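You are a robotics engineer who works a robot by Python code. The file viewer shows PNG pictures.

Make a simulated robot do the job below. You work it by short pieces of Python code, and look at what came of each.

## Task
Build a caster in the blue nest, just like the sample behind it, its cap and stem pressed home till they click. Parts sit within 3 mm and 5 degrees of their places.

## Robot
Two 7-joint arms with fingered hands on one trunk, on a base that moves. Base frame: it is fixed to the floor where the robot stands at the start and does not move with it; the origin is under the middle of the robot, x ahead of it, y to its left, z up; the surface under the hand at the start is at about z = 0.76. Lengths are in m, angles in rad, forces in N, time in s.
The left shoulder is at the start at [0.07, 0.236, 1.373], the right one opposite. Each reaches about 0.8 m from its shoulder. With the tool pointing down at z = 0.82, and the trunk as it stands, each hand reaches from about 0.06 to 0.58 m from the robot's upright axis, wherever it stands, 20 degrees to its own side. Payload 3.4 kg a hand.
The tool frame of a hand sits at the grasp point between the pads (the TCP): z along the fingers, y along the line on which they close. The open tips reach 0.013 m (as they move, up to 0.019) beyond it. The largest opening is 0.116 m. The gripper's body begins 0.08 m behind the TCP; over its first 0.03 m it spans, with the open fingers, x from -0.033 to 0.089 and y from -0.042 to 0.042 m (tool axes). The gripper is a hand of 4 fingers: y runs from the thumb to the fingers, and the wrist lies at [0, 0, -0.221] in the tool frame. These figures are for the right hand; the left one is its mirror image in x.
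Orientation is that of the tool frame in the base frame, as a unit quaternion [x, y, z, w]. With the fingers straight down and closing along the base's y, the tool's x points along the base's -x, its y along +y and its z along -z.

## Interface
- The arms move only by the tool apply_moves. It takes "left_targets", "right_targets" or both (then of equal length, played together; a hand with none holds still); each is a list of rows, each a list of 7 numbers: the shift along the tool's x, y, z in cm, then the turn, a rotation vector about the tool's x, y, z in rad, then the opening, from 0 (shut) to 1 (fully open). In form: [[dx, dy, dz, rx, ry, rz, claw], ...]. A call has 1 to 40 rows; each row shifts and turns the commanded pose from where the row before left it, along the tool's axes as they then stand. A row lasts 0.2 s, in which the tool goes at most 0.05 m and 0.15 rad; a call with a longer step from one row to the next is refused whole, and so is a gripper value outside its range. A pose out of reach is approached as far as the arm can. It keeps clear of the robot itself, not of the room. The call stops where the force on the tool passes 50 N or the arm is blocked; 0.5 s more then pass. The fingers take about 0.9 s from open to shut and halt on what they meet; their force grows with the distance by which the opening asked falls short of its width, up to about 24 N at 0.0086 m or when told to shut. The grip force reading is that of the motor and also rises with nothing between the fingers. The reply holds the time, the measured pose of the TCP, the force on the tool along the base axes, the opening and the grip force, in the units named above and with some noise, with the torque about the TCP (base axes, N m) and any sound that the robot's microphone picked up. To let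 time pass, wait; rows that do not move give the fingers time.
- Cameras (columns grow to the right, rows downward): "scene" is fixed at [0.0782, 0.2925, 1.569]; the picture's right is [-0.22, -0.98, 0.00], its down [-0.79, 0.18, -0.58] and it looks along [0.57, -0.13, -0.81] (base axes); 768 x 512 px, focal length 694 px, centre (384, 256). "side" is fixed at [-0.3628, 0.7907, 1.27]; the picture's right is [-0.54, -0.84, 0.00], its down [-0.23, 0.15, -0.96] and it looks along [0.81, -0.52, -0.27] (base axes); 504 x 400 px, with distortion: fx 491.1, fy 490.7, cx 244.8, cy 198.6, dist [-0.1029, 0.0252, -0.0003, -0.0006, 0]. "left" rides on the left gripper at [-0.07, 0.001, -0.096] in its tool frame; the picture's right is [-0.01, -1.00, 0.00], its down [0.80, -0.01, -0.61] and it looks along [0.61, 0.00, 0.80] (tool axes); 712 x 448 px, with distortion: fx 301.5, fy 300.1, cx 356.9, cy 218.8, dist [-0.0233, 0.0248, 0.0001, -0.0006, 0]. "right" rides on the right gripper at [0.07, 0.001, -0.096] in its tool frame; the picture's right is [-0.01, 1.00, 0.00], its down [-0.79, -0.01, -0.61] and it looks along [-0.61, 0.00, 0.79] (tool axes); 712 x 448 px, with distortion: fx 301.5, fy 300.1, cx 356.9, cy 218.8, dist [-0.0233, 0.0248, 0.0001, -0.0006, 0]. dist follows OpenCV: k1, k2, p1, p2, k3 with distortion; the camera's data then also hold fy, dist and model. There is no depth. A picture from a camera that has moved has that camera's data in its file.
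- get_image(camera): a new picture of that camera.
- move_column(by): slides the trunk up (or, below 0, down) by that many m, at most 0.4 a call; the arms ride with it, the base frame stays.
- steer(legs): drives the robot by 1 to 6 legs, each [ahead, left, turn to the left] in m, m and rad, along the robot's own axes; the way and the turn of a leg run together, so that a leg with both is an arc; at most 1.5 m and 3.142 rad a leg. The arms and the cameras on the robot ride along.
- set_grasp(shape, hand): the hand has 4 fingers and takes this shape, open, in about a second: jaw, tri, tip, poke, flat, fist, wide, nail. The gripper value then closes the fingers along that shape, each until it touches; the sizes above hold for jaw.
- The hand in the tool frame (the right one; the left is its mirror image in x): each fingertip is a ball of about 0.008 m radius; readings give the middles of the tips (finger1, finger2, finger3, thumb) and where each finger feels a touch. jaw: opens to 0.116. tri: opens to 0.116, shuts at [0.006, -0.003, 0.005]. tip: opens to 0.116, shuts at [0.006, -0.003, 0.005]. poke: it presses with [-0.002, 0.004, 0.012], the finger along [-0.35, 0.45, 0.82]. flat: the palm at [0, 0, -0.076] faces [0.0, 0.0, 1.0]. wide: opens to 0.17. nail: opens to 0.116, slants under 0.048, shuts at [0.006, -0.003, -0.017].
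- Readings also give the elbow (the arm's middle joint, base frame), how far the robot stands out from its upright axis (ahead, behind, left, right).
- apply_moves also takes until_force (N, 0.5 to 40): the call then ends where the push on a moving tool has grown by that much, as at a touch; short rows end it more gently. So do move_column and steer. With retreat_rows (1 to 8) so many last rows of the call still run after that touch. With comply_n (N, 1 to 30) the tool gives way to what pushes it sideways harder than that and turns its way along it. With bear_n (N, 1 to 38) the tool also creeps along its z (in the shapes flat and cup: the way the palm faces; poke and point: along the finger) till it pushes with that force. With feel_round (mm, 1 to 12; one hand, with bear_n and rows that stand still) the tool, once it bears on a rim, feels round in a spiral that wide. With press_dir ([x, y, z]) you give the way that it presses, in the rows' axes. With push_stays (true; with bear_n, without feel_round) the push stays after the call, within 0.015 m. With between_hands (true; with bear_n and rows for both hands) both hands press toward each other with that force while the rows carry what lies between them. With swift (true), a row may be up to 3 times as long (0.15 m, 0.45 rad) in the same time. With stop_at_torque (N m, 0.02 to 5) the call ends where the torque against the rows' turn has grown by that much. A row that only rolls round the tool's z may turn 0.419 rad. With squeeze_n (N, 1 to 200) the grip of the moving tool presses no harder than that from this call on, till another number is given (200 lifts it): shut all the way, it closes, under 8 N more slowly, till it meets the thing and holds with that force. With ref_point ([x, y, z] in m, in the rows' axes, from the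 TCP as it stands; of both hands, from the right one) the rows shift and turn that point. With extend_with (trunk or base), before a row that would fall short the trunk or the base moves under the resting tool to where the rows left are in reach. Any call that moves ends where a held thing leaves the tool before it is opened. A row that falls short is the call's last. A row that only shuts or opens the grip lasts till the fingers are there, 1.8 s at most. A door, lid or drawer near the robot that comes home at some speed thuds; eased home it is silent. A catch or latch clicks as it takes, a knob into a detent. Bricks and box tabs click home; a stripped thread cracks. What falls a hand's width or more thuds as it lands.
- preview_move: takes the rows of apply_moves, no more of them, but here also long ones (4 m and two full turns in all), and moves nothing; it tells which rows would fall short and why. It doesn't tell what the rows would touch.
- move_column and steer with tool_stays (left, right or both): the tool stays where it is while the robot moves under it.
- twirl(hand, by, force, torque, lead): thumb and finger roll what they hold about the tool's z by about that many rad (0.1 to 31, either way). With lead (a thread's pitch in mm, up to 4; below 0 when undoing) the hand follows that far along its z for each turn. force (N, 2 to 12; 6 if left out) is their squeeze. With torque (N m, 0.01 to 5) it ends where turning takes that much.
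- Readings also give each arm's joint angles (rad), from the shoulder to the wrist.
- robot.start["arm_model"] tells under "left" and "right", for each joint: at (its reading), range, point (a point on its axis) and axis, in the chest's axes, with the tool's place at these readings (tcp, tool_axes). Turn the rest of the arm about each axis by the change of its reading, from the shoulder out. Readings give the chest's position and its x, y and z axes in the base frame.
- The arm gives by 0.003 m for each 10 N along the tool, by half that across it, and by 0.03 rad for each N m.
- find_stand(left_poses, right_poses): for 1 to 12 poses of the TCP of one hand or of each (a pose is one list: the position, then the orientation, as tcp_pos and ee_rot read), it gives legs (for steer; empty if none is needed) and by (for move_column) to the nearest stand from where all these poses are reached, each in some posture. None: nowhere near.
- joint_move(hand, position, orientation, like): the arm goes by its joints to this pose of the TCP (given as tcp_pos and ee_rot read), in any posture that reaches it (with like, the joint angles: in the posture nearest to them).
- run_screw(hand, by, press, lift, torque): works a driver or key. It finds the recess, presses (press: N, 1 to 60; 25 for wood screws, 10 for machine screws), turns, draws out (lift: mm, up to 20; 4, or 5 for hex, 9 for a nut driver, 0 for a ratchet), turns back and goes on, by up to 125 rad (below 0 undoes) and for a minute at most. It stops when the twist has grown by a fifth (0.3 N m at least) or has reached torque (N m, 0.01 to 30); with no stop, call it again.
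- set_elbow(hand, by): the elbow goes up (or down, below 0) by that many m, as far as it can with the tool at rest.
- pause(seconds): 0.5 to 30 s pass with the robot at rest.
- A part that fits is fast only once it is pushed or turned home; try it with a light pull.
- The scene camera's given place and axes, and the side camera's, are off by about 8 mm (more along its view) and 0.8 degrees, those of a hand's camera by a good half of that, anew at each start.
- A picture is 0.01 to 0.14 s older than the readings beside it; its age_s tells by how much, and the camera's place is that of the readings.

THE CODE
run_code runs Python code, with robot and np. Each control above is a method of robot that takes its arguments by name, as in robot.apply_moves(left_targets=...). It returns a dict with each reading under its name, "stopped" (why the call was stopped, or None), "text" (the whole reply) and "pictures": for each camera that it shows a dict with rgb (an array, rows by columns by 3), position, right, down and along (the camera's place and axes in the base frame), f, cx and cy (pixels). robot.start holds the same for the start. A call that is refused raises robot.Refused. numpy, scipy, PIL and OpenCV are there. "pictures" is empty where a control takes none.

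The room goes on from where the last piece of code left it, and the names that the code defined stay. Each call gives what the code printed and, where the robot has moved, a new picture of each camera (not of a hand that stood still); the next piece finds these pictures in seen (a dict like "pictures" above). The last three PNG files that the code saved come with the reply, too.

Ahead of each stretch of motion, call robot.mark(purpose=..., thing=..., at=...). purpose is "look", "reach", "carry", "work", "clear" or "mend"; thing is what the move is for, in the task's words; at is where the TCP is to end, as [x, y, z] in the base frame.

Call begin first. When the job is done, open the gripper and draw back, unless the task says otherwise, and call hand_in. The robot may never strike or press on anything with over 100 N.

Request:
begin()

```text
The code runs in /workdir/runs/start0.
t: 0.0
left_tcp_pos: [0.38, 0.359, 1.0296]
left_ee_rot: [0.0, 1.0, -0.001, -0.001]
left_ft_force: [-0.1, 0.4, 0.2]
left_moment: [0.0, -0.02, -0.01]
left_grip_width: 0.1158
left_grip_force: 0.0
left_shape: jaw
left_fingertips: [[-0.0186, 0.0657, 0.0052], [0.0193, 0.0657, 0.0049], [0.0186, -0.0662, 0.0053], [-0.0197, -0.0669, 0.0056]]
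left_joint angles: [-0.024, 1.0, -0.096, 2.039, 1.005, -1.719, 2.016]
left_elbow: [0.0942, 0.4644, 1.2224]
right_tcp_pos: [0.5324, -0.1082, 1.0626]
right_ee_rot: [0.001, 1.0, -0.001, 0.0]
right_ft_force: [0.6, 1.3, 0.0]
right_moment: [-0.06, 0.02, -0.01]
right_grip_width: 0.116
right_grip_force: 0.0
right_shape: jaw
right_fingertips: [[0.0189, 0.0656, 0.0045], [-0.0189, 0.0668, 0.0055], [-0.0194, -0.066, 0.0054], [0.019, -0.0655, 0.0049]]
right_joint angles: [0.705, 0.005, -0.41, 1.361, 0.293, -2.005, -1.127]
right_elbow: [0.2644, -0.227, 1.1829]
trunk travel left (down, up): [-0.88, 0.06]
robot x, y, heading: [0.0008, -0.002, -0.004]
stands out: [0.581, 0.263, 0.542, 0.294]
chest position: [0.0026, 0.0018, 1.3733]
chest axes: [[1.0, 0.0, -0.0024], [0.0, 1.0, -0.0012], [0.0024, 0.0012, 1.0]]
at 0 s; pictures: scene, right, left, side
```

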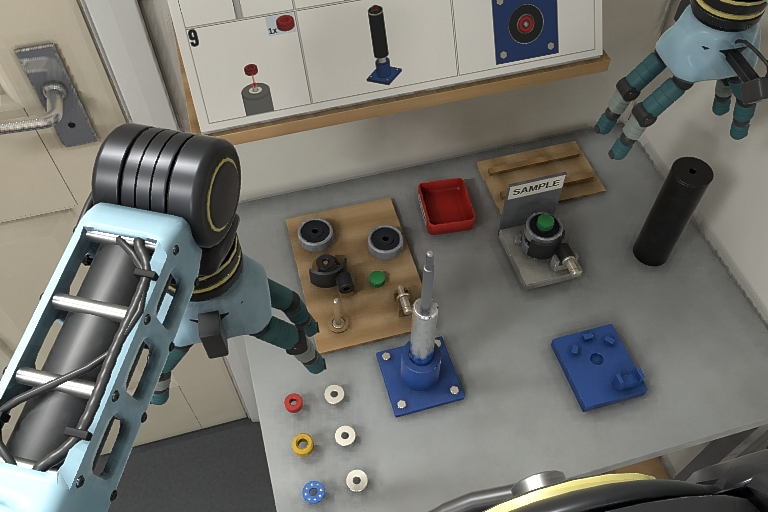

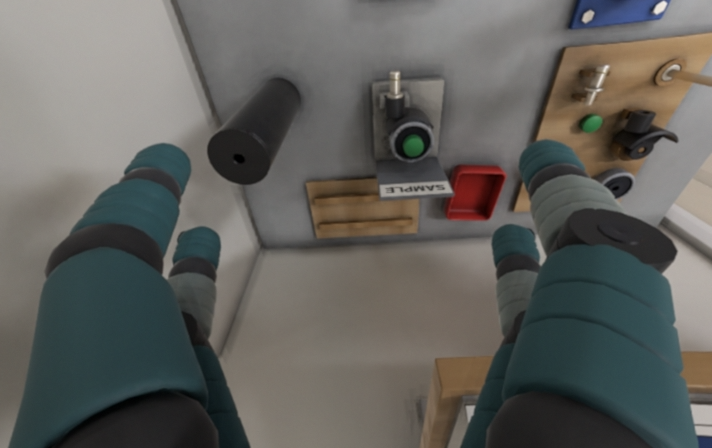

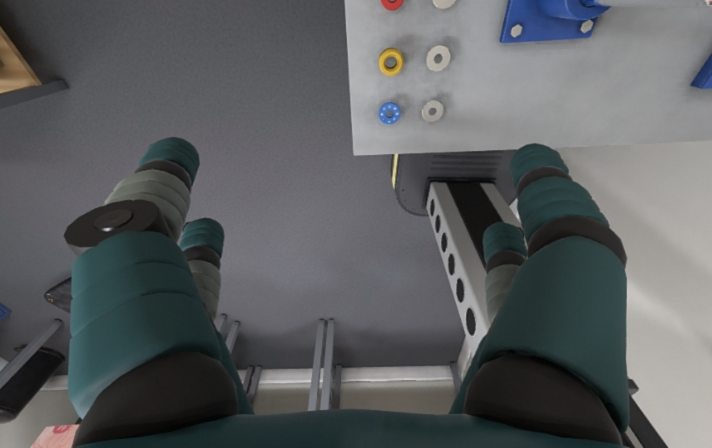

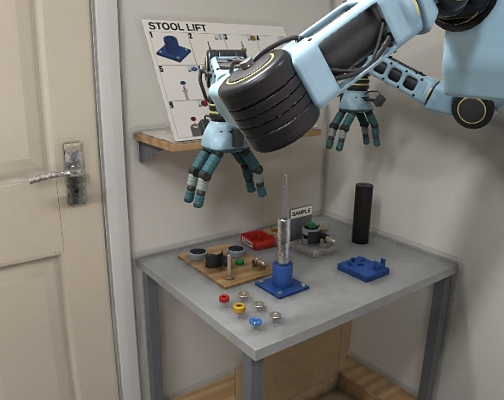

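```python
from PIL import Image
import cv2, json
S=robot.start
print(S.keys())
P=S['pictures']
for k,v in P.items():
    print(k,{a:(b if a!='rgb' else b.shape) for a,b in v.items()})
def crop(p,box,s,name):
    rgb=p['rgb'] if isinstance(p,dict) else p
    x0,y0,x1,y1=box
    im=cv2.resize(np.ascontiguousarray(rgb[y0:y1,x0:x1]),None,fx=s,fy=s,interpolation=cv2.INTER_CUBIC)
    Image.fromarray(im).save(name)
crop(P['scene'],(280,190,440,360),6,'a.png')
crop(P['scene'],(480,160,670,420),4,'b.png')
crop(P['right'],(350,20,712,240),4,'c.png')
print(S['arm_model'])
```

```text
dict_keys(['stopped', 'text', 't', 'left_tcp_pos', 'left_ee_rot', 'left_ft_force', 'left_moment', 'left_grip_width', 'left_grip_force', 'left_shape', 'left_fingertips', 'left_joint angles', 'left_elbow', 'right_tcp_pos', 'right_ee_rot', 'right_ft_force', 'right_moment', 'right_grip_width', 'right_grip_force', 'right_shape', 'right_fingertips', 'right_joint angles', 'right_elbow', 'trunk travel left (down, up)', 'robot x, y, heading', 'stands out', 'chest position', 'chest axes', 'pictures', 'arm_model'])
scene {'position': array([0.0782, 0.2925, 1.569 ]), 'right': array([-0.2173, -0.9761,  0.    ]), 'down': array([-0.7935,  0.1766, -0.5824]), 'along': array([ 0.5685, -0.1265, -0.8129]), 'f': 694.3, 'cx': 384.0, 'cy': 256.0, 'age_s': 0.051, 'rgb': (512, 768, 3)}
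right {'position': array([ 0.4631, -0.1082,  1.158 ]), 'right': array([ 0.0085,  1.    , -0.002 ]), 'down': array([ 0.7954, -0.0055,  0.6061]), 'along': array([ 0.606 , -0.0067, -0.7955]), 'f': 301.5, 'cx': 356.9, 'cy': 218.8, 'fy': 300.1, 'dist': array([-0.0233,  0.0248,  0.0001, -0.0006,  0.    ]), 'model': 'radial', 'age_s': 0.043, 'rgb': (448, 712, 3)}
left {'position': array([0.4488, 0.3592, 1.1247]), 'right': array([ 9.7e-03, -1.0e+00,  3.0e-04]), 'down': array([-0.7936, -0.0075,  0.6084]), 'along': array([-0.6084, -0.0061, -0.7936]), 'f': 301.5, 'cx': 356.9, 'cy': 218.8, 'fy': 300.1, 'dist': array([-0.0233,  0.0248,  0.0001, -0.0006,  0.    ]), 'model': 'radial', 'age_s': 0.027, 'rgb': (448, 712, 3)}
side {'position': array([-0.3628,  0.7907,  1.27  ]), 'right': array([-0.5366, -0.8438,  0.    ]), 'down': array([-0.2291,  0.1457, -0.9624]), 'along': array([ 0.8121, -0.5165, -0.2715]), 'f': 491.1, 'cx': 244.8, 'cy': 198.6, 'fy': 490.7, 'dist': array([-0.1029,  0.0252, -0.0003, -0.0006,  0.    ]), 'model': 'radial', 'age_s': 0.043, 'rgb': (400, 504, 3)}
{'left': {'at': [-0.02531, 1.00025, -0.09582, 2.03837, 1.00479, -1.71932, 2.01533], 'range': [[-1.15192, 2.96706], [-0.40143, 2.56563], [-2.56563, 2.56563], [0.03491, 2.51327], [-2.86234, 2.86234], [-2.00713, 2.00713], [-3.00197, 3.00197]], 'point': [[0.0667, 0.1676, 0.0004], [0.0667, 0.2345, 0.0005], [0.0657, 0.3036, -0.0437], [0.0918, 0.4634, -0.1499], [0.191, 0.4429, -0.1503], [0.3751, 0.3551, -0.1192], [0.3753, 0.3551, -0.1742]], 'axis': [[0.0, -1.0, -0.0012], [0.9997, 0.0, -0.0228], [0.0123, -0.8422, 0.539], [-0.1147, -0.5367, -0.836], [-0.8922, 0.4256, -0.1508], [-0.4302, -0.9027, -0.0029], [-0.0039, -0.0014, 1.0]], 'slides': [False, False, False, False, False, False, False], 'tcp': [0.376, 0.3554, -0.3406], 'tool_axes':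 [[-1.0, 0.0001, -0.0039], [0.0001, 1.0, 0.0014], [0.0039, 0.0014, -1.0]]}, 'right': {'at': [0.70564, 0.00436, -0.41033, 1.36153, 0.29252, -2.00556, -1.12713], 'range': [[-1.15192, 2.96706], [-0.40143, 2.56563], [-2.56563, 2.56563], [0.03491, 2.51327], [-2.86234, 2.86234], [-2.00713, 2.00713], [-3.00197, 3.00197]], 'point': [[0.0667, -0.1708, 0.0001], [0.0667, -0.2377, 0.0], [0.12, -0.238, -0.0624], [0.2646, -0.2272, -0.1907], [0.358, -0.192, -0.1743], [0.5268, -0.1117, -0.0867], [0.527, -0.1116, -0.1417]], 'axis': [[0.0, -1.0, -0.0012], [-0.7596, 0.0008, -0.6503], [0.6503, -0.0035, -0.7596], [0.3004, -0.9173, 0.2614], [0.8176, 0.3888, 0.4247], [0.4293, -0.9032, 0.0004], [0.0037, 0.0013, -1.0]], 'slides': [False, False, False, False, False, False, False], 'tcp': [0.5276, -0.1114, -0.3081], 'tool_axes': [[-1.0, 0.0001, -0.0037], [0.0001, 1.0, 0.0013], [0.0037, 0.0013, -1.0]]}}
at 0 s; pictures: a.png, b.png, c.png
```

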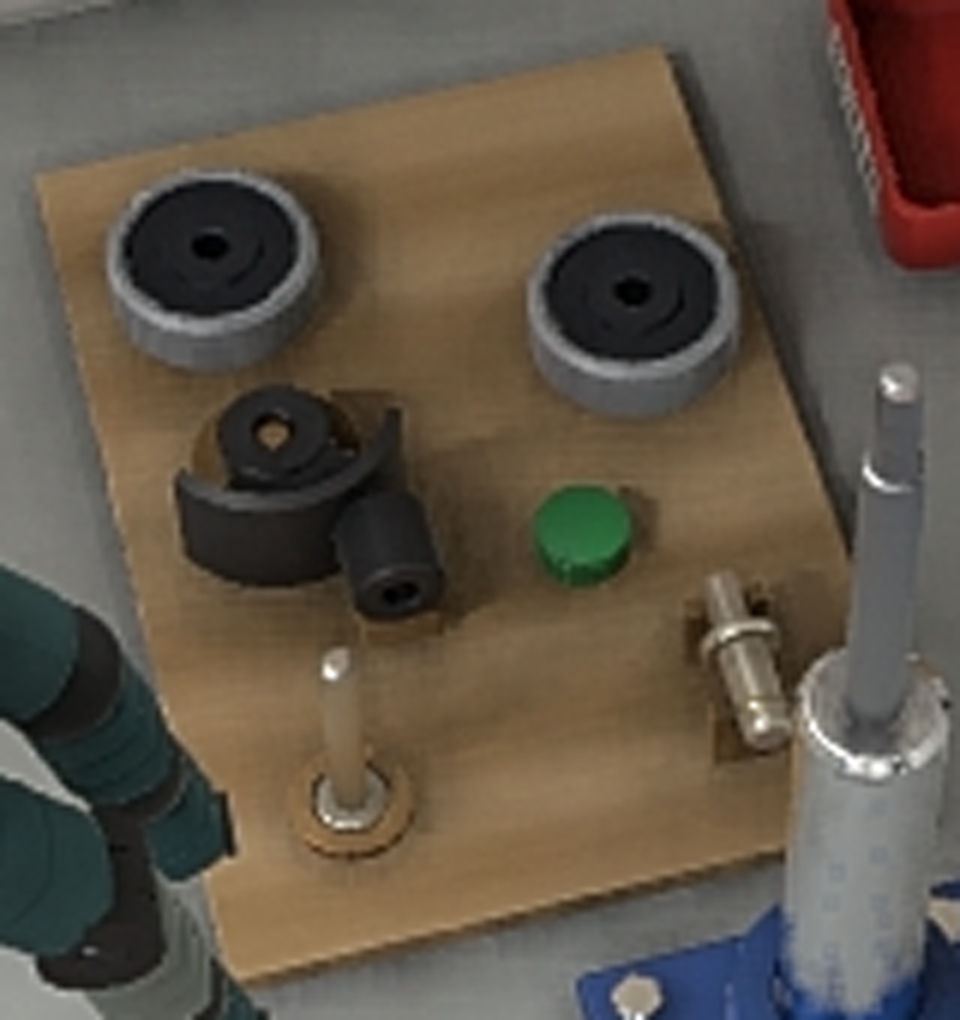

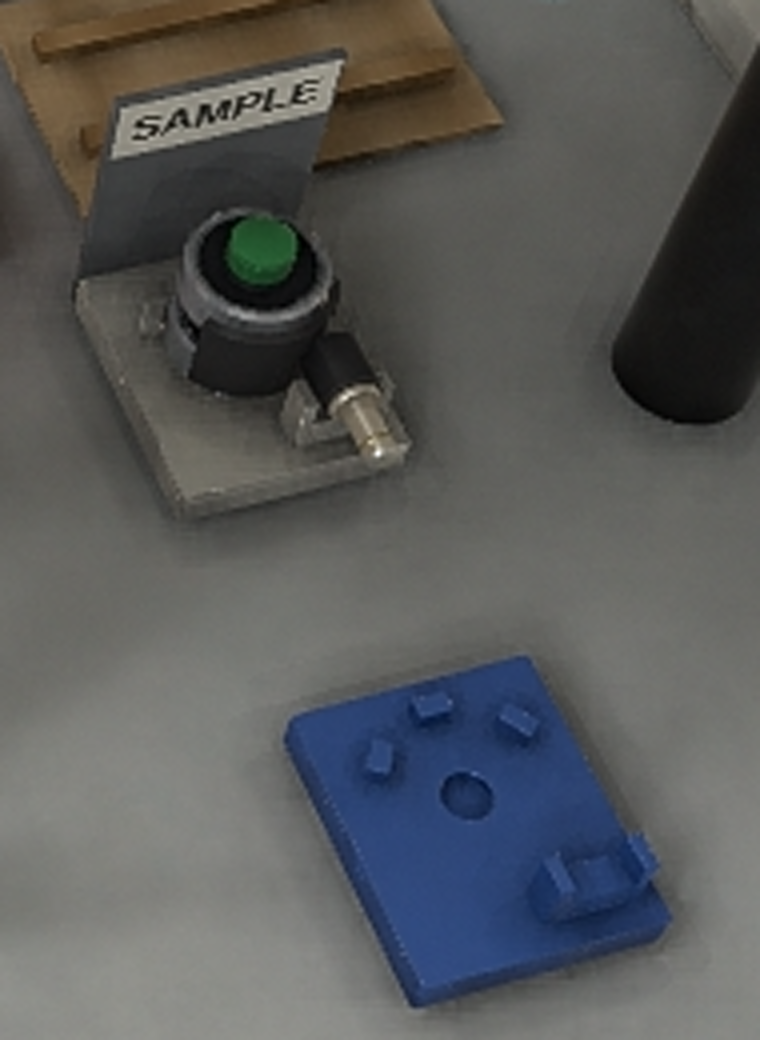

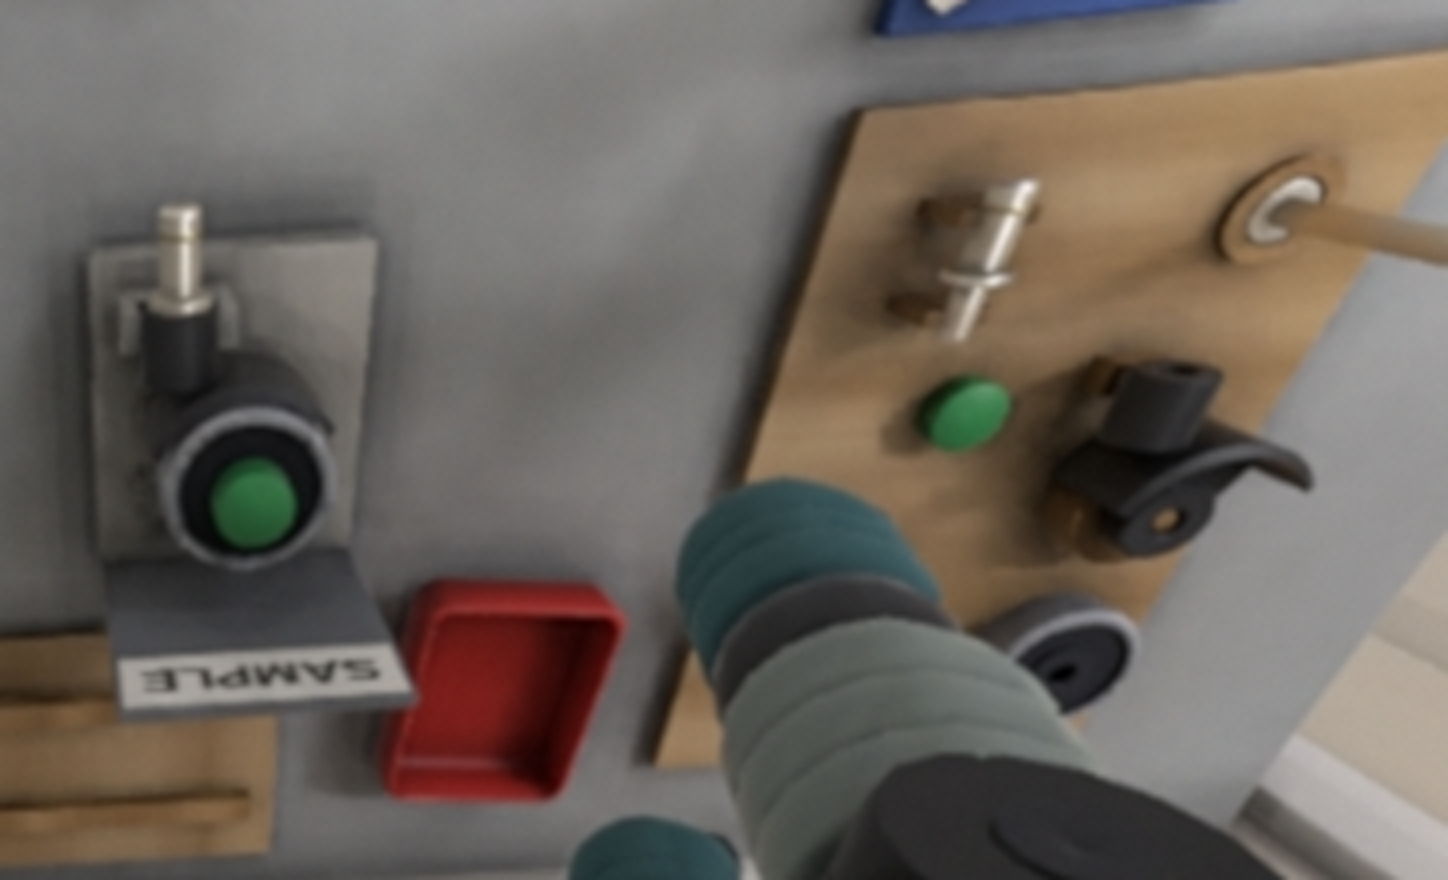

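```python
from scipy.spatial.transform import Rotation as Rot
def snap(cam,n=6):
    acc=None
    for i in range(n):
        r=robot.get_image(camera=cam); p=r['pictures'][cam]
        acc=p['rgb'].astype(np.float32) if acc is None else acc+p['rgb']
    p=dict(p); p['rgb']=np.clip(acc/n+0.5,0,255).astype(np.uint8)
    return p
def Kd(p):
    K=np.array([[p['f'],0,p['cx']],[0,p.get('fy',p['f']),p['cy']],[0,0,1.]])
    d=np.array(p.get('dist',np.zeros(5)),float)
    return K,d
def Rc(p):
    R=np.array([p['right'],p['down'],p['along']],float)
    u,s,vt=np.linalg.svd(R); return u@vt
def ray(p,u,v):
    K,d=Kd(p)
    x=cv2.undistortPoints(np.array([[[u,v]]],float),K,d)[0,0]
    r=Rc(p).T@np.array([x[0],x[1],1.]); return np.array(p['position'],float),r/np.linalg.norm(r)
def onz(p,u,v,z):
    o,r=ray(p,u,v); return o+r*(z-o[2])/r[2]
def proj(p,X):
    K,d=Kd(p); X=np.atleast_2d(np.array(X,float))
    Y=(X-np.array(p['position']))@Rc(p).T
    return cv2.projectPoints(Y,np.zeros(3),np.zeros(3),K,d)[0][:,0]
def tri(obs):
    A=np.zeros((3,3));b=np.zeros(3);L=[]
    for p,u,v in obs:
        o,r=ray(p,u,v);M=np.eye(3)-np.outer(r,r);A+=M;b+=M@o;L.append((o,M))
    X=np.linalg.solve(A,b)
    return X,[round(float(np.linalg.norm(M@(X-o)))*1000,1) for o,M in L]
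np.set_printoptions(precision=4,suppress=True)
A0={c:snap(c,10) for c in ['scene','side','right','left']}
crop(A0['side'],(170,170,400,340),6,'a.png')
crop(A0['scene'],(490,170,610,300),8,'b.png')
crop(A0['right'],(360,55,470,205),8,'c.png')
```

```text
at 0 s; pictures: a.png, b.png, c.png
```

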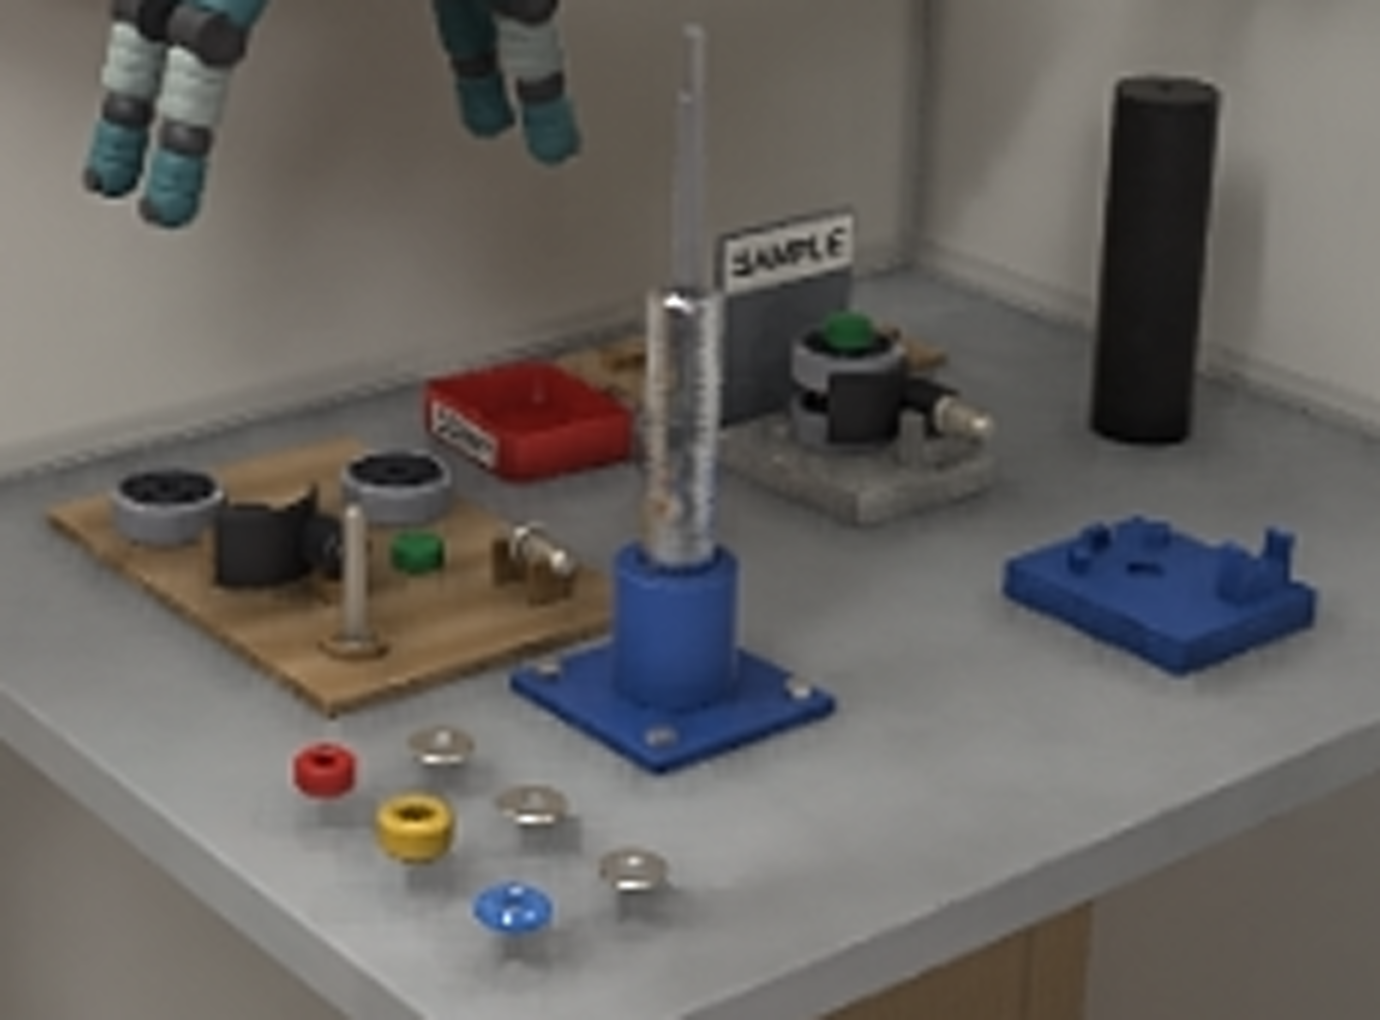

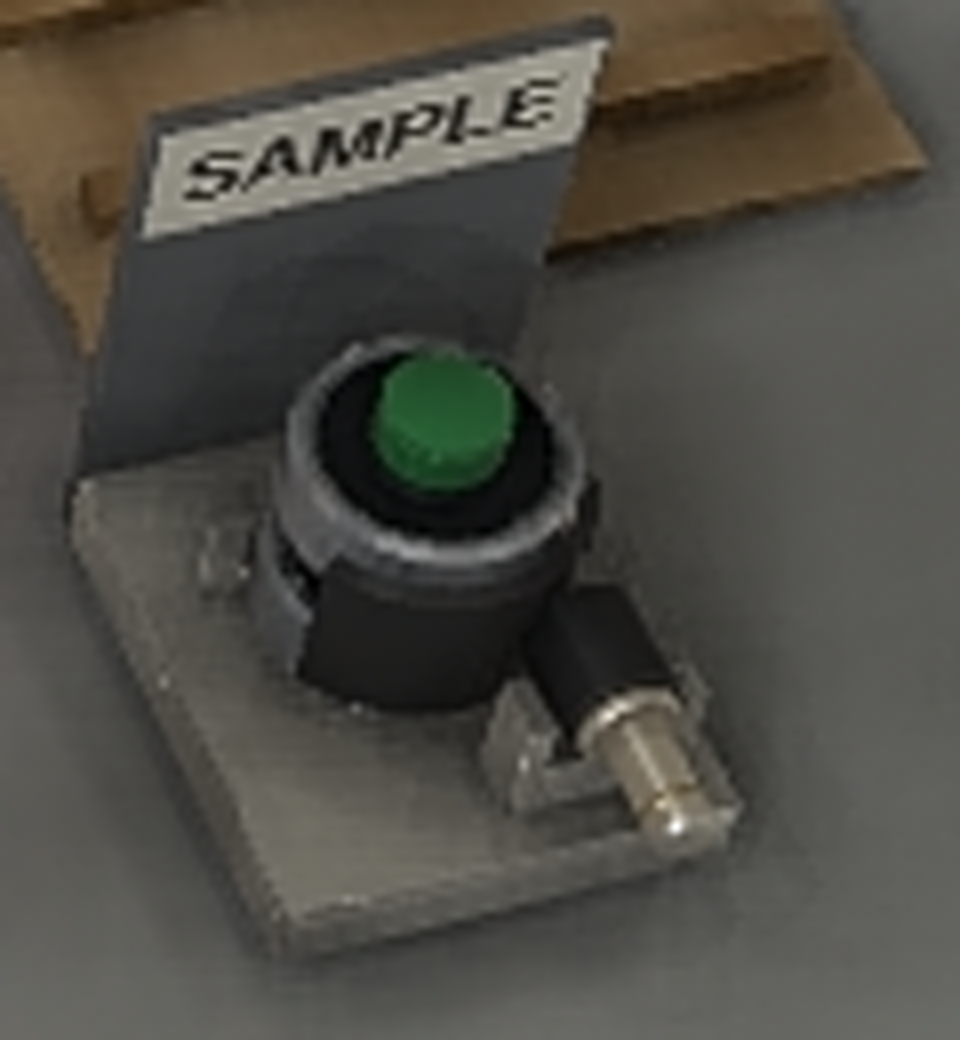

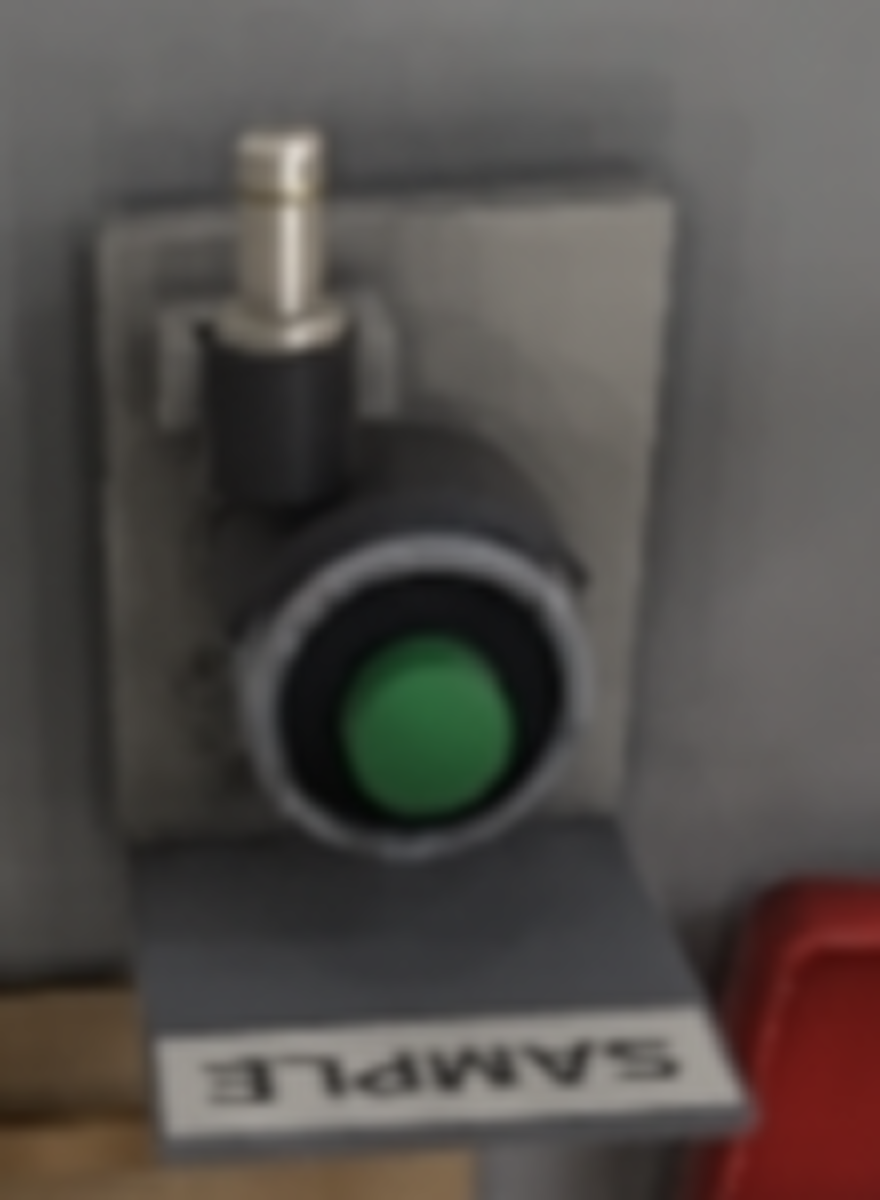

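```python
def un(x0,y0,s): return lambda X,Y:(x0+(X+.5)/s-.5,y0+(Y+.5)/s-.5)
sc=un(280,190,6); rt=un(350,20,4); sd=un(170,170,6); sb=un(480,160,4); s8=un(490,170,8); r8=un(360,55,8)
Sc,Rt,Sd,Lf=A0['scene'],A0['right'],A0['side'],A0['left']
T={'cap':[(Sc,*sc(583,527)),(Rt,*rt(970,412)),(Sd,*sd(418,541))],
'bodyhole':[(Sc,*sc(273,431)),(Rt,*rt(1166,518))],
'wheelB':[(Sc,*sc(631,291)),(Rt,*rt(1065,670)),(Sd,*sd(397,468))],
'wheelA':[(Sc,*sc(210,245)),(Sd,*sd(168,487))],
'axbase':[(Sc,*sc(350,800)),(Rt,*rt(1283,210)),(Sd,*sd(354,642))],
'axtop':[(Sc,*sc(337,662)),(Sd,*sd(353,508))],
'stemend':[(Sc,*sc(768,732)),(Rt,*rt(1017,187)),(Sd,*sd(563,562))],
'stemtip':[(Sc,*sc(720,580)),(Rt,*rt(955,335))],
'socket':[(Sc,*sc(399,594)),(Rt,*rt(1180,370))],
'samplecap':[(Sc,*s8(447,405)),(Rt,*r8(428,742)),(Sd,*sd(848,320))],
'samplestem':[(Sc,*s8(680,822)),(Rt,*r8(279,140)),(Sd,*sd(983,427))],
'nesthole':[(Sc,*sb(466,795)),(Sd,*sd(1143,569))],
'nestc1':[(Sc,*sb(415,990)),(Sd,*sd(1182,648))],
'nestc2':[(Sc,*sb(670,915)),(Sd,*sd(1315,590))],
'nestc3':[(Sc,*sb(290,720)),(Sd,*sd(1005,558))],
'posttop':[(Sc,*sc(898,380)),(Sd,*sd(693,27))],
'tubetop':[(Sc,692,171),(Rt,238,159),(Sd,*sd(1167,88))],
'boardc':[(Sc,*sc(243,985)),(Sd,*sd(330,708))],
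'boardc2':[(Sc,*sc(665,47)),(Rt,*rt(655,765)),(Sd,*sd(350,438))],
}
for k,v in T.items(): print(k,*tri(v))
crop(Sc,(540,310,660,420),9,'a.png')
crop(Sc,(295,240,425,345),9,'b.png')
crop(Rt,(560,40,712,200),7,'c.png')
```

```text
cap [0.5986 0.1888 0.7859] [4.7, 3.8, 7.9]
bodyhole [0.6275 0.2526 0.7969] [0.7, 0.7]
wheelB [0.6355 0.1842 0.8306] [17.9, 29.0, 18.4]
wheelA [0.6845 0.2618 0.8001] [5.2, 5.2]
axbase [0.544  0.253  0.7781] [4.4, 2.9, 6.7]
axtop [0.5403 0.2553 0.8392] [5.0, 5.0]
stemend [0.5316 0.1626 0.7958] [5.2, 2.5, 6.7]
stemtip [0.5697 0.1625 0.7928] [1.5, 1.5]
socket [0.5813 0.2328 0.7931] [1.3, 1.3]
samplecap [ 0.6043 -0.0445  0.8409] [5.3, 2.5, 6.8]
samplestem [ 0.5342 -0.0663  0.8077] [4.1, 3.5, 7.1]
nesthole [ 0.4177 -0.0497  0.7878] [6.4, 6.4]
nestc1 [ 0.3603 -0.0117  0.7844] [5.1, 5.1]
nestc2 [ 0.3661 -0.0953  0.7866] [6.0, 6.0]
nestc3 [ 0.4532 -0.0048  0.7904] [5.8, 5.8]
posttop [0.4481 0.1694 1.036 ] [3.6, 3.6]
tubetop [ 0.5689 -0.2023  0.9378] [5.3, 2.2, 5.5]
boardc [0.5044 0.2864 0.7775] [5.9, 5.9]
boardc2 [0.7421 0.1374 0.7756] [4.9, 2.7, 7.1]
at 0 s; pictures: a.png, b.png, c.png
```

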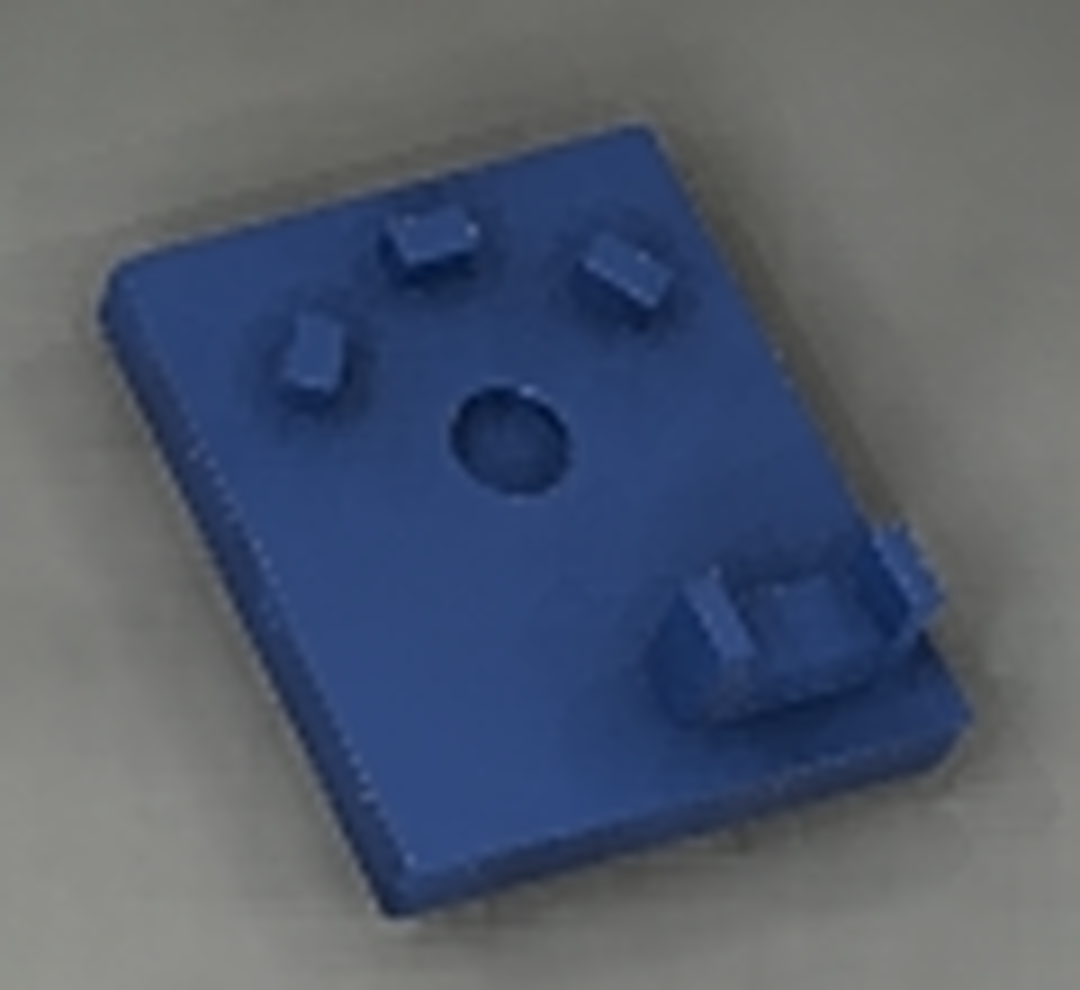

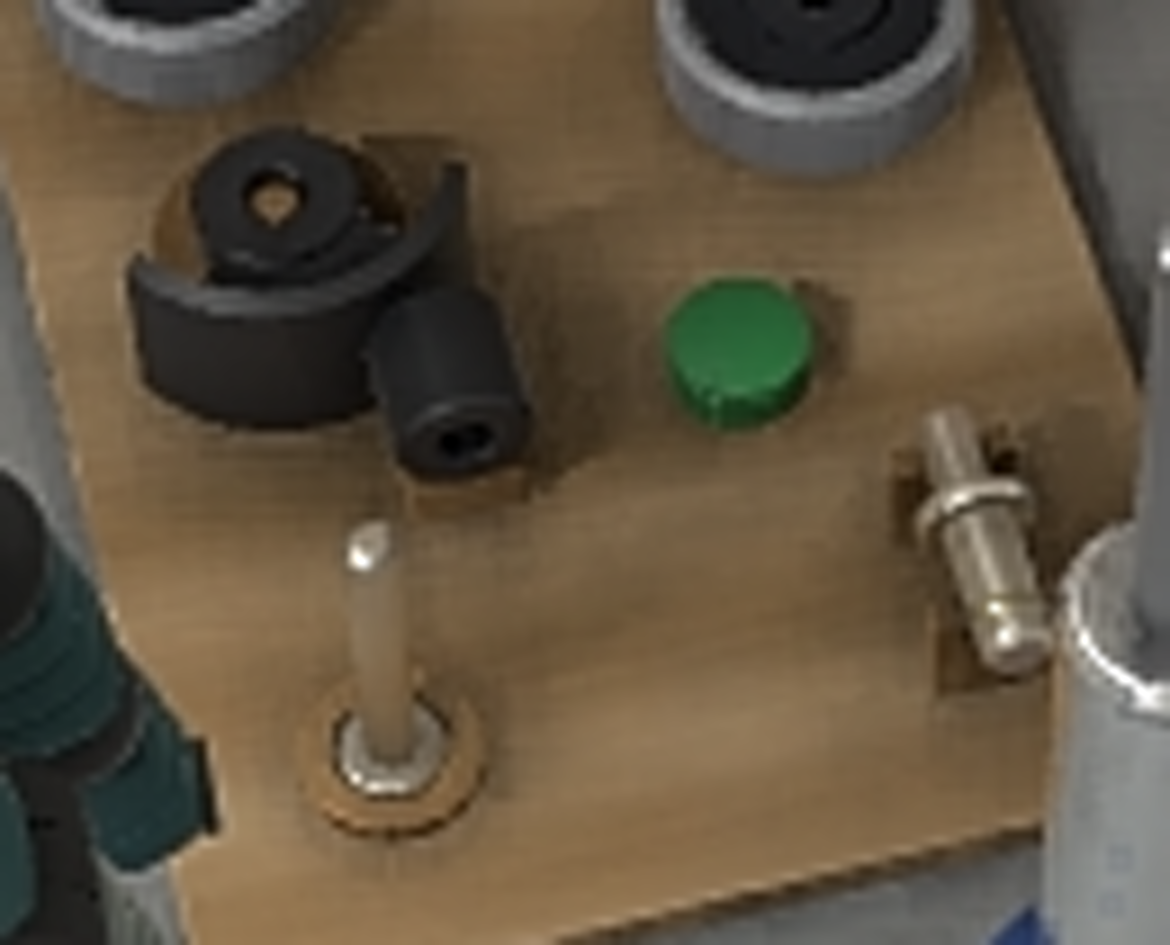

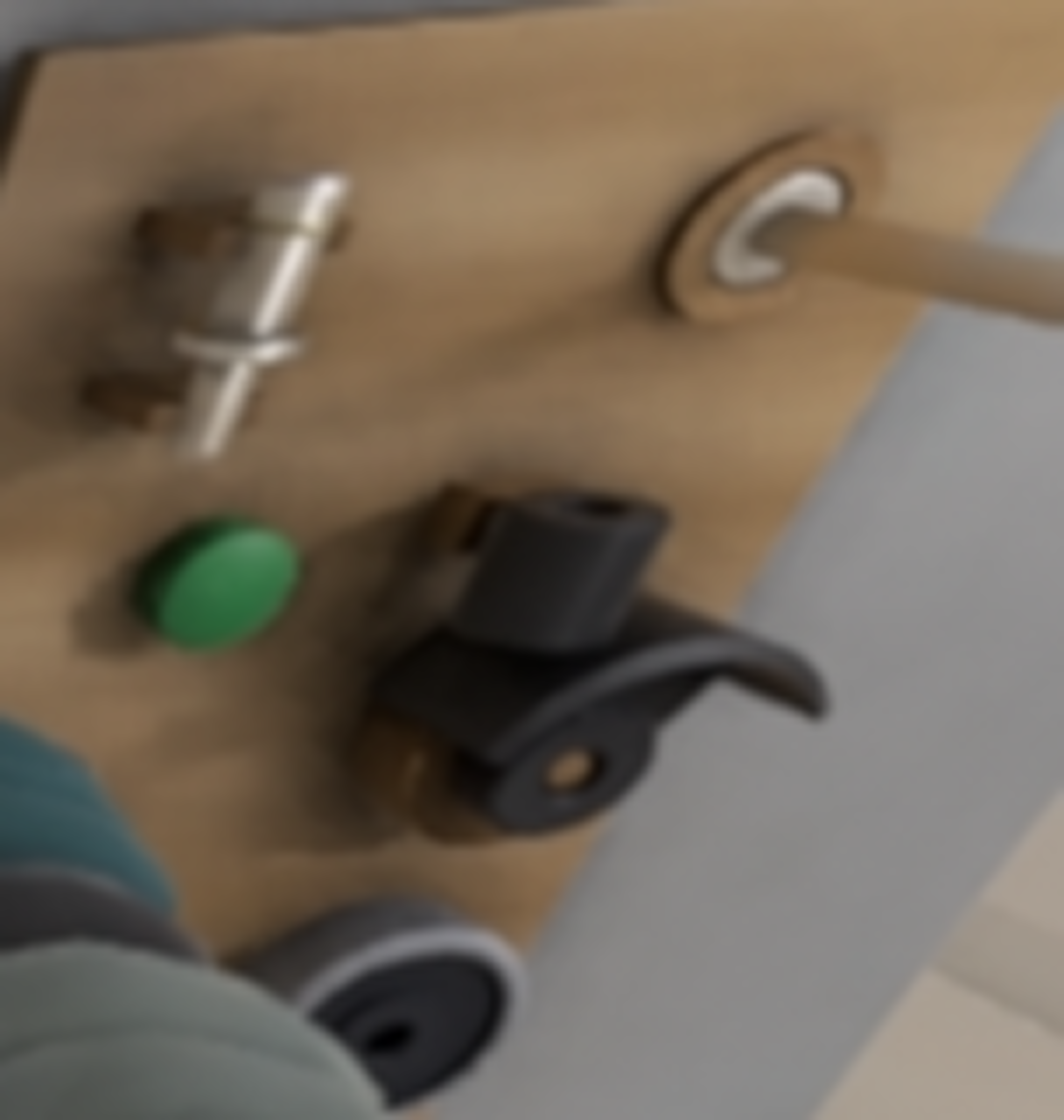

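```python
crop(Sd,(110,0,400,200),4,'a.png')
crop(Sd,(110,220,504,400),3,'b.png')
crop(Sc,(150,0,660,170),3,'c.png')
for u,v in [(355,154),(500,149),(700,143),(346,5)]: print('L edge',onz(Lf,u,v,0.765))
for u,v in [(393,190),(400,208),(420,214)]: print('base',onz(Lf,u,v,0.25),onz(Lf,u,v,0.15))
for u,v in [(262,249),(420,243),(212,110)]: print('R back',onz(Rt,u,v,0.765))
print('shelf',tri([(Sc,609,62),(Rt,436,359)]))
```

```text
L edge [0.2789 0.3599 0.765 ]
L edge [0.288  0.1741 0.765 ]
L edge [ 0.2969 -0.0708  0.765 ]
L edge [0.437  0.3695 0.765 ]
base [-0.0963  0.2306  0.25  ] [-0.1587  0.2159  0.15  ]
base [-0.1716  0.1995  0.25  ] [-0.2425  0.1812  0.15  ]
base [-0.1976  0.1245  0.25  ] [-0.2715  0.0976  0.15  ]
R back [ 0.8292 -0.281   0.765 ]
R back [ 0.8167 -0.0017  0.765 ]
R back [ 0.5839 -0.2968  0.765 ]
shelf (array([ 0.6103, -0.0714,  1.0845]), [3.0, 3.0])
at 0 s; pictures: a.png, b.png, c.png
```

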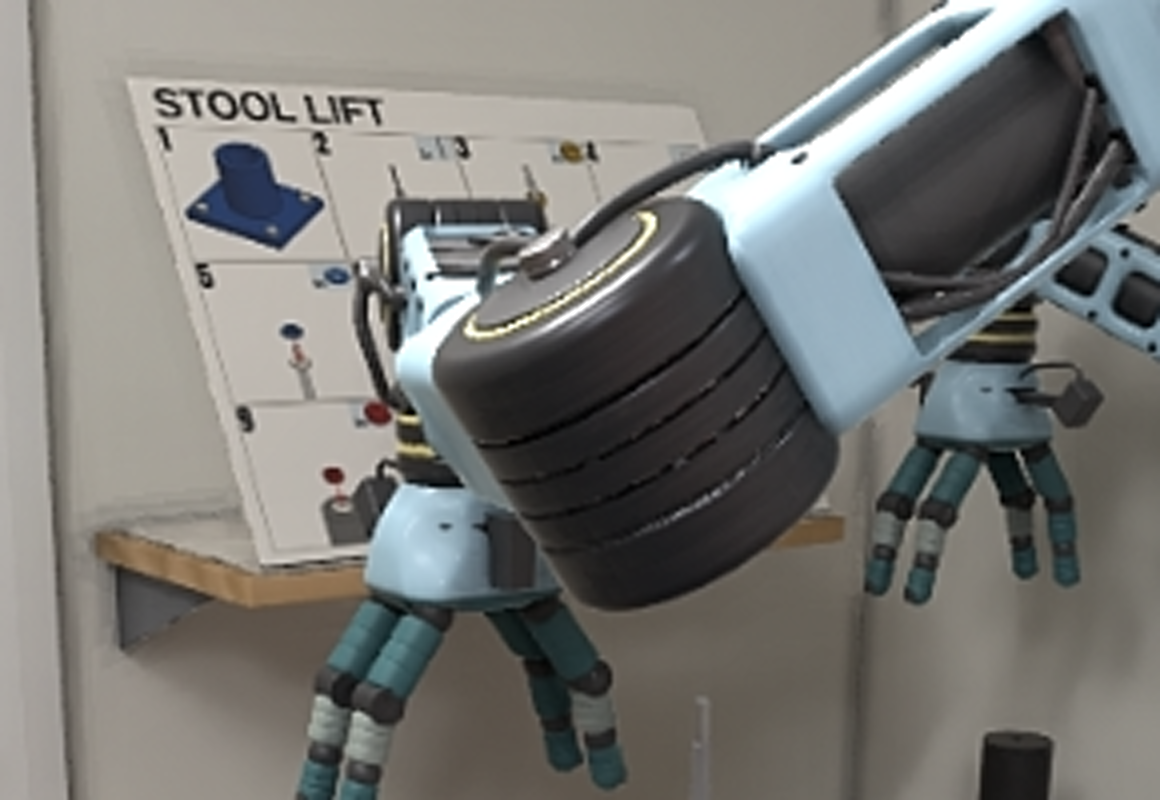

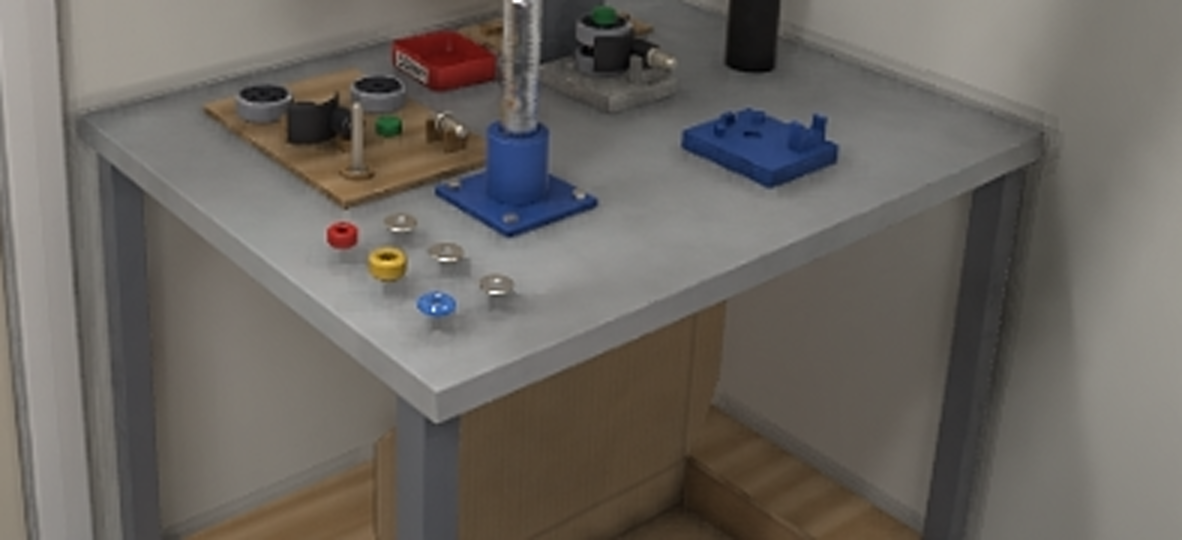

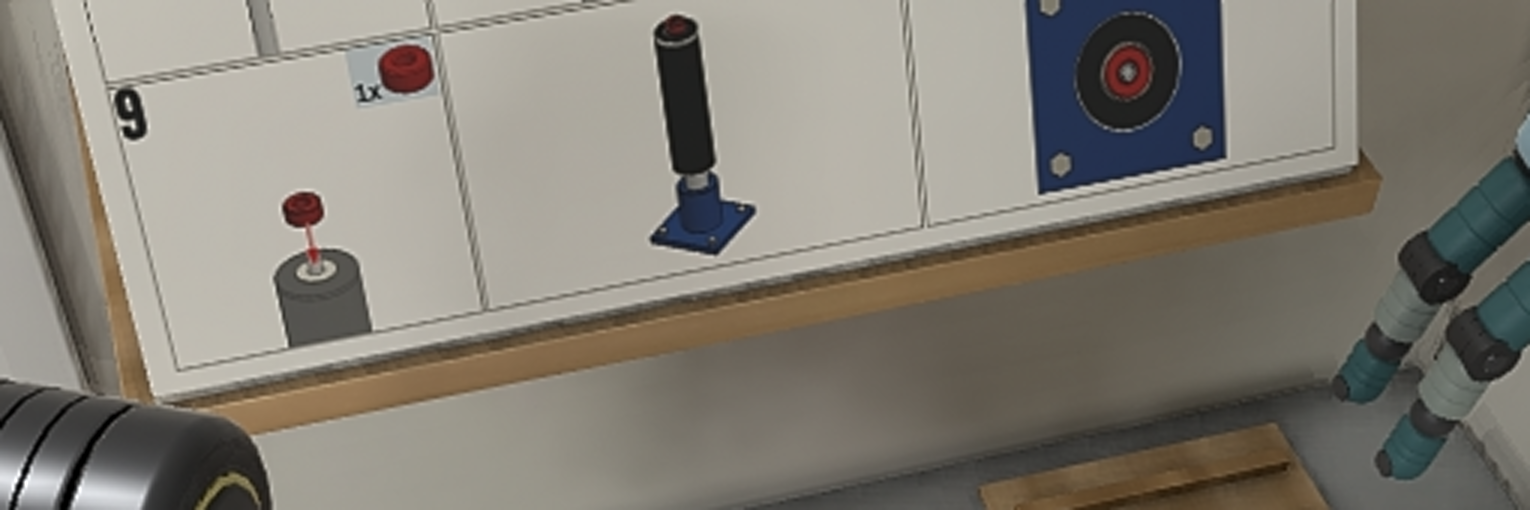

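```python
s4=un(110,0,4); s3=un(150,0,3)
print('R top',tri([(Sc,*s3(1381,178)),(Sd,*s4(841,518))]))
print('R bot',tri([(Sc,*s3(1374,208)),(Sd,*s4(841,541))]))
print('R bot3',tri([(Sc,*s3(1374,208)),(Sd,*s4(841,541)),(Rt,435,358)]))
print('L top',tri([(Sc,*s3(128,415)),(Sd,*s4(248,577))]))
crop(Rt,(400,330,712,448),4,'a.png')
for z in [1.05,1.07,1.09]: print(z,onz(Sd,*s4(248,577),z),onz(Sd,*s4(97,537),z),onz(Sc,*s3(250,402),z),onz(Sc,*s3(1381,178),z))
```

```text
R top (array([ 0.609 , -0.0652,  1.097 ]), [4.5, 4.5])
R bot (array([ 0.6115, -0.0681,  1.0813]), [4.4, 4.4])
R bot3 (array([ 0.6129, -0.0695,  1.0802]), [4.2, 4.8, 0.8])
L top (array([0.5832, 0.3691, 1.0994]), [2.8, 2.8])
1.05 [0.8699 0.2446 1.05  ] [1.1136 0.2642 1.05  ] [0.6303 0.3324 1.05  ] [ 0.6575 -0.1037  1.05  ]
1.07 [0.7578 0.2943 1.07  ] [0.9793 0.312  1.07  ] [0.609  0.3309 1.07  ] [ 0.6352 -0.0884  1.07  ]
1.09 [0.6458 0.3439 1.09  ] [0.8451 0.3599 1.09  ] [0.5877 0.3293 1.09  ] [ 0.6129 -0.0731  1.09  ]
at 0 s; pictures: a.png
```

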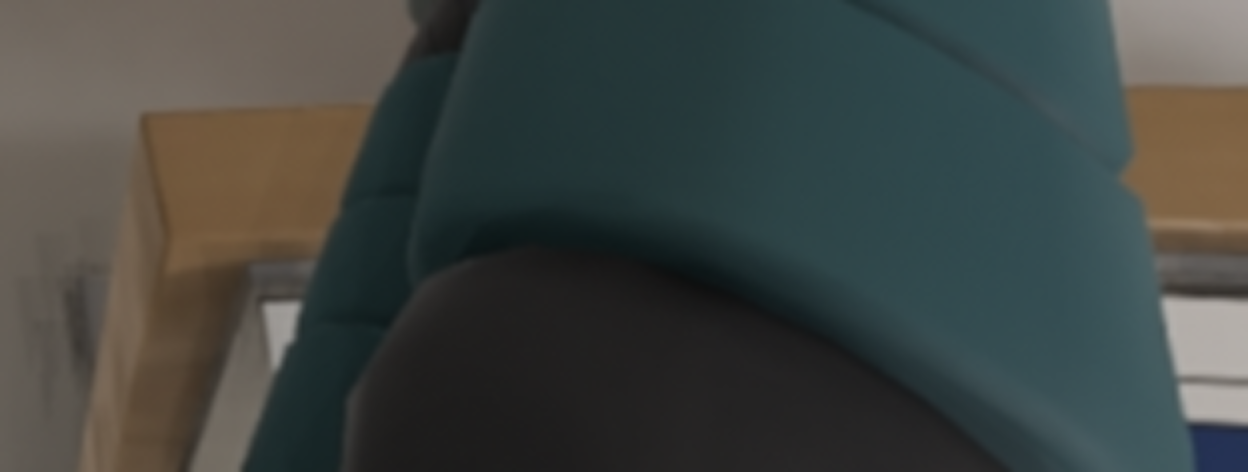

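```python
crop(Lf,(340,130,560,400),4,'a.png')
crop(Sd,(180,0,504,220),4,'b.png')
AM=S['arm_model']
def fk(hand,q):
    m=AM[hand]; R=np.eye(3); t=np.zeros(3); pts=[];axs=[]
    for i in range(7):
        p=R@np.array(m['point'][i])+t; a=R@np.array(m['axis'][i]); a/=np.linalg.norm(a)
        pts.append(p);axs.append(a)
        Ri=Rot.from_rotvec(a*(q[i]-m['at'][i])).as_matrix()
        R=Ri@R; t=Ri@(t-p)+p
    return R@np.array(m['tcp'])+t, R@np.array(m['tool_axes']).T, np.array(pts), np.array(axs)
for h in ['left','right']:
    p,R,pts,axs=fk(h,np.zeros(7)); print(h,p,'\n',R,'\n',pts,'\n',axs)
print(robot.preview_move(left_targets=[[-16,-10,20,0,0,0,1]]))
print(robot.find_stand(left_poses=[[0.685,0.262,0.785,0,1,0,0],[0.418,-0.05,0.86,0,1,0,0]]))
print(robot.find_stand(right_poses=[[0.685,0.262,0.785,0,1,0,0],[0.418,-0.05,0.86,0,1,0,0]]))
```

```text
left [ 0.0688  0.2353 -0.7979] 
 [[-0.0002  1.      0.0026]
 [ 1.      0.0002  0.0011]
 [ 0.0011  0.0026 -1.    ]] 
 [[ 0.0667  0.1676  0.0004]
 [ 0.0667  0.2345  0.0005]
 [ 0.0669  0.2346 -0.0815]
 [ 0.096   0.2348 -0.273 ]
 [ 0.0677  0.235  -0.3702]
 [ 0.0682  0.2352 -0.5765]
 [ 0.0683  0.2352 -0.6315]] 
 [[ 0.     -1.     -0.0012]
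 [ 1.     -0.      0.0025]
 [-0.0025 -0.0011  1.    ]
 [ 0.     -1.     -0.0011]
 [-0.0025 -0.0011  1.    ]
 [ 0.0001 -1.     -0.001 ]
 [-0.0026 -0.0011  1.    ]]
right [ 0.0686 -0.2368 -0.7984] 
 [[ 0.0001  1.      0.0024]
 [ 1.     -0.0001  0.0012]
 [ 0.0012  0.0024 -1.    ]] 
 [[ 0.0667 -0.1708  0.0001]
 [ 0.0667 -0.2377  0.    ]
 [ 0.0668 -0.2376 -0.0821]
 [ 0.096  -0.2374 -0.2735]
 [ 0.0676 -0.2373 -0.3705]
 [ 0.0681 -0.2371 -0.577 ]
 [ 0.0682 -0.237  -0.632 ]] 
 [[ 0.     -1.     -0.0012]
 [-1.      0.     -0.0024]
 [ 0.0024  0.0011 -1.    ]
 [-0.     -1.     -0.0011]
 [ 0.0024  0.0012 -1.    ]
 [ 0.     -1.     -0.0012]
 [ 0.0024  0.0012 -1.    ]]
{'stopped': None, 'text': 'every row is in reach\nleft fingertips at the last pose, as now bent (base frame): [[0.559, 0.323, 0.826], [0.521, 0.323, 0.826], [0.521, 0.191, 0.826], [0.559, 0.191, 0.826]]', 'every row is in reach': '', 'left fingertips at the last pose, as now bent (base frame)': [[0.559, 0.323, 0.826], [0.521, 0.323, 0.826], [0.521, 0.191, 0.826], [0.559, 0.191, 0.826]], 'pictures': {}}
{'stopped': None, 'text': 'legs: [[0.225, 0.0, 0.0]]\nby: -0.2', 'legs': [[0.225, 0.0, 0.0]], 'by': -0.2, 'pictures': {}}
{'stopped': None, 'text': 'legs: [[0.0, 0.225, 0.0], [0.0, 0.0, 1.047]]\nby: -0.3', 'legs': [[0.0, 0.225, 0.0], [0.0, 0.0, 1.047]], 'by': -0.3, 'pictures': {}}
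at 0 s; pictures: scene, side, a.png, b.png
```

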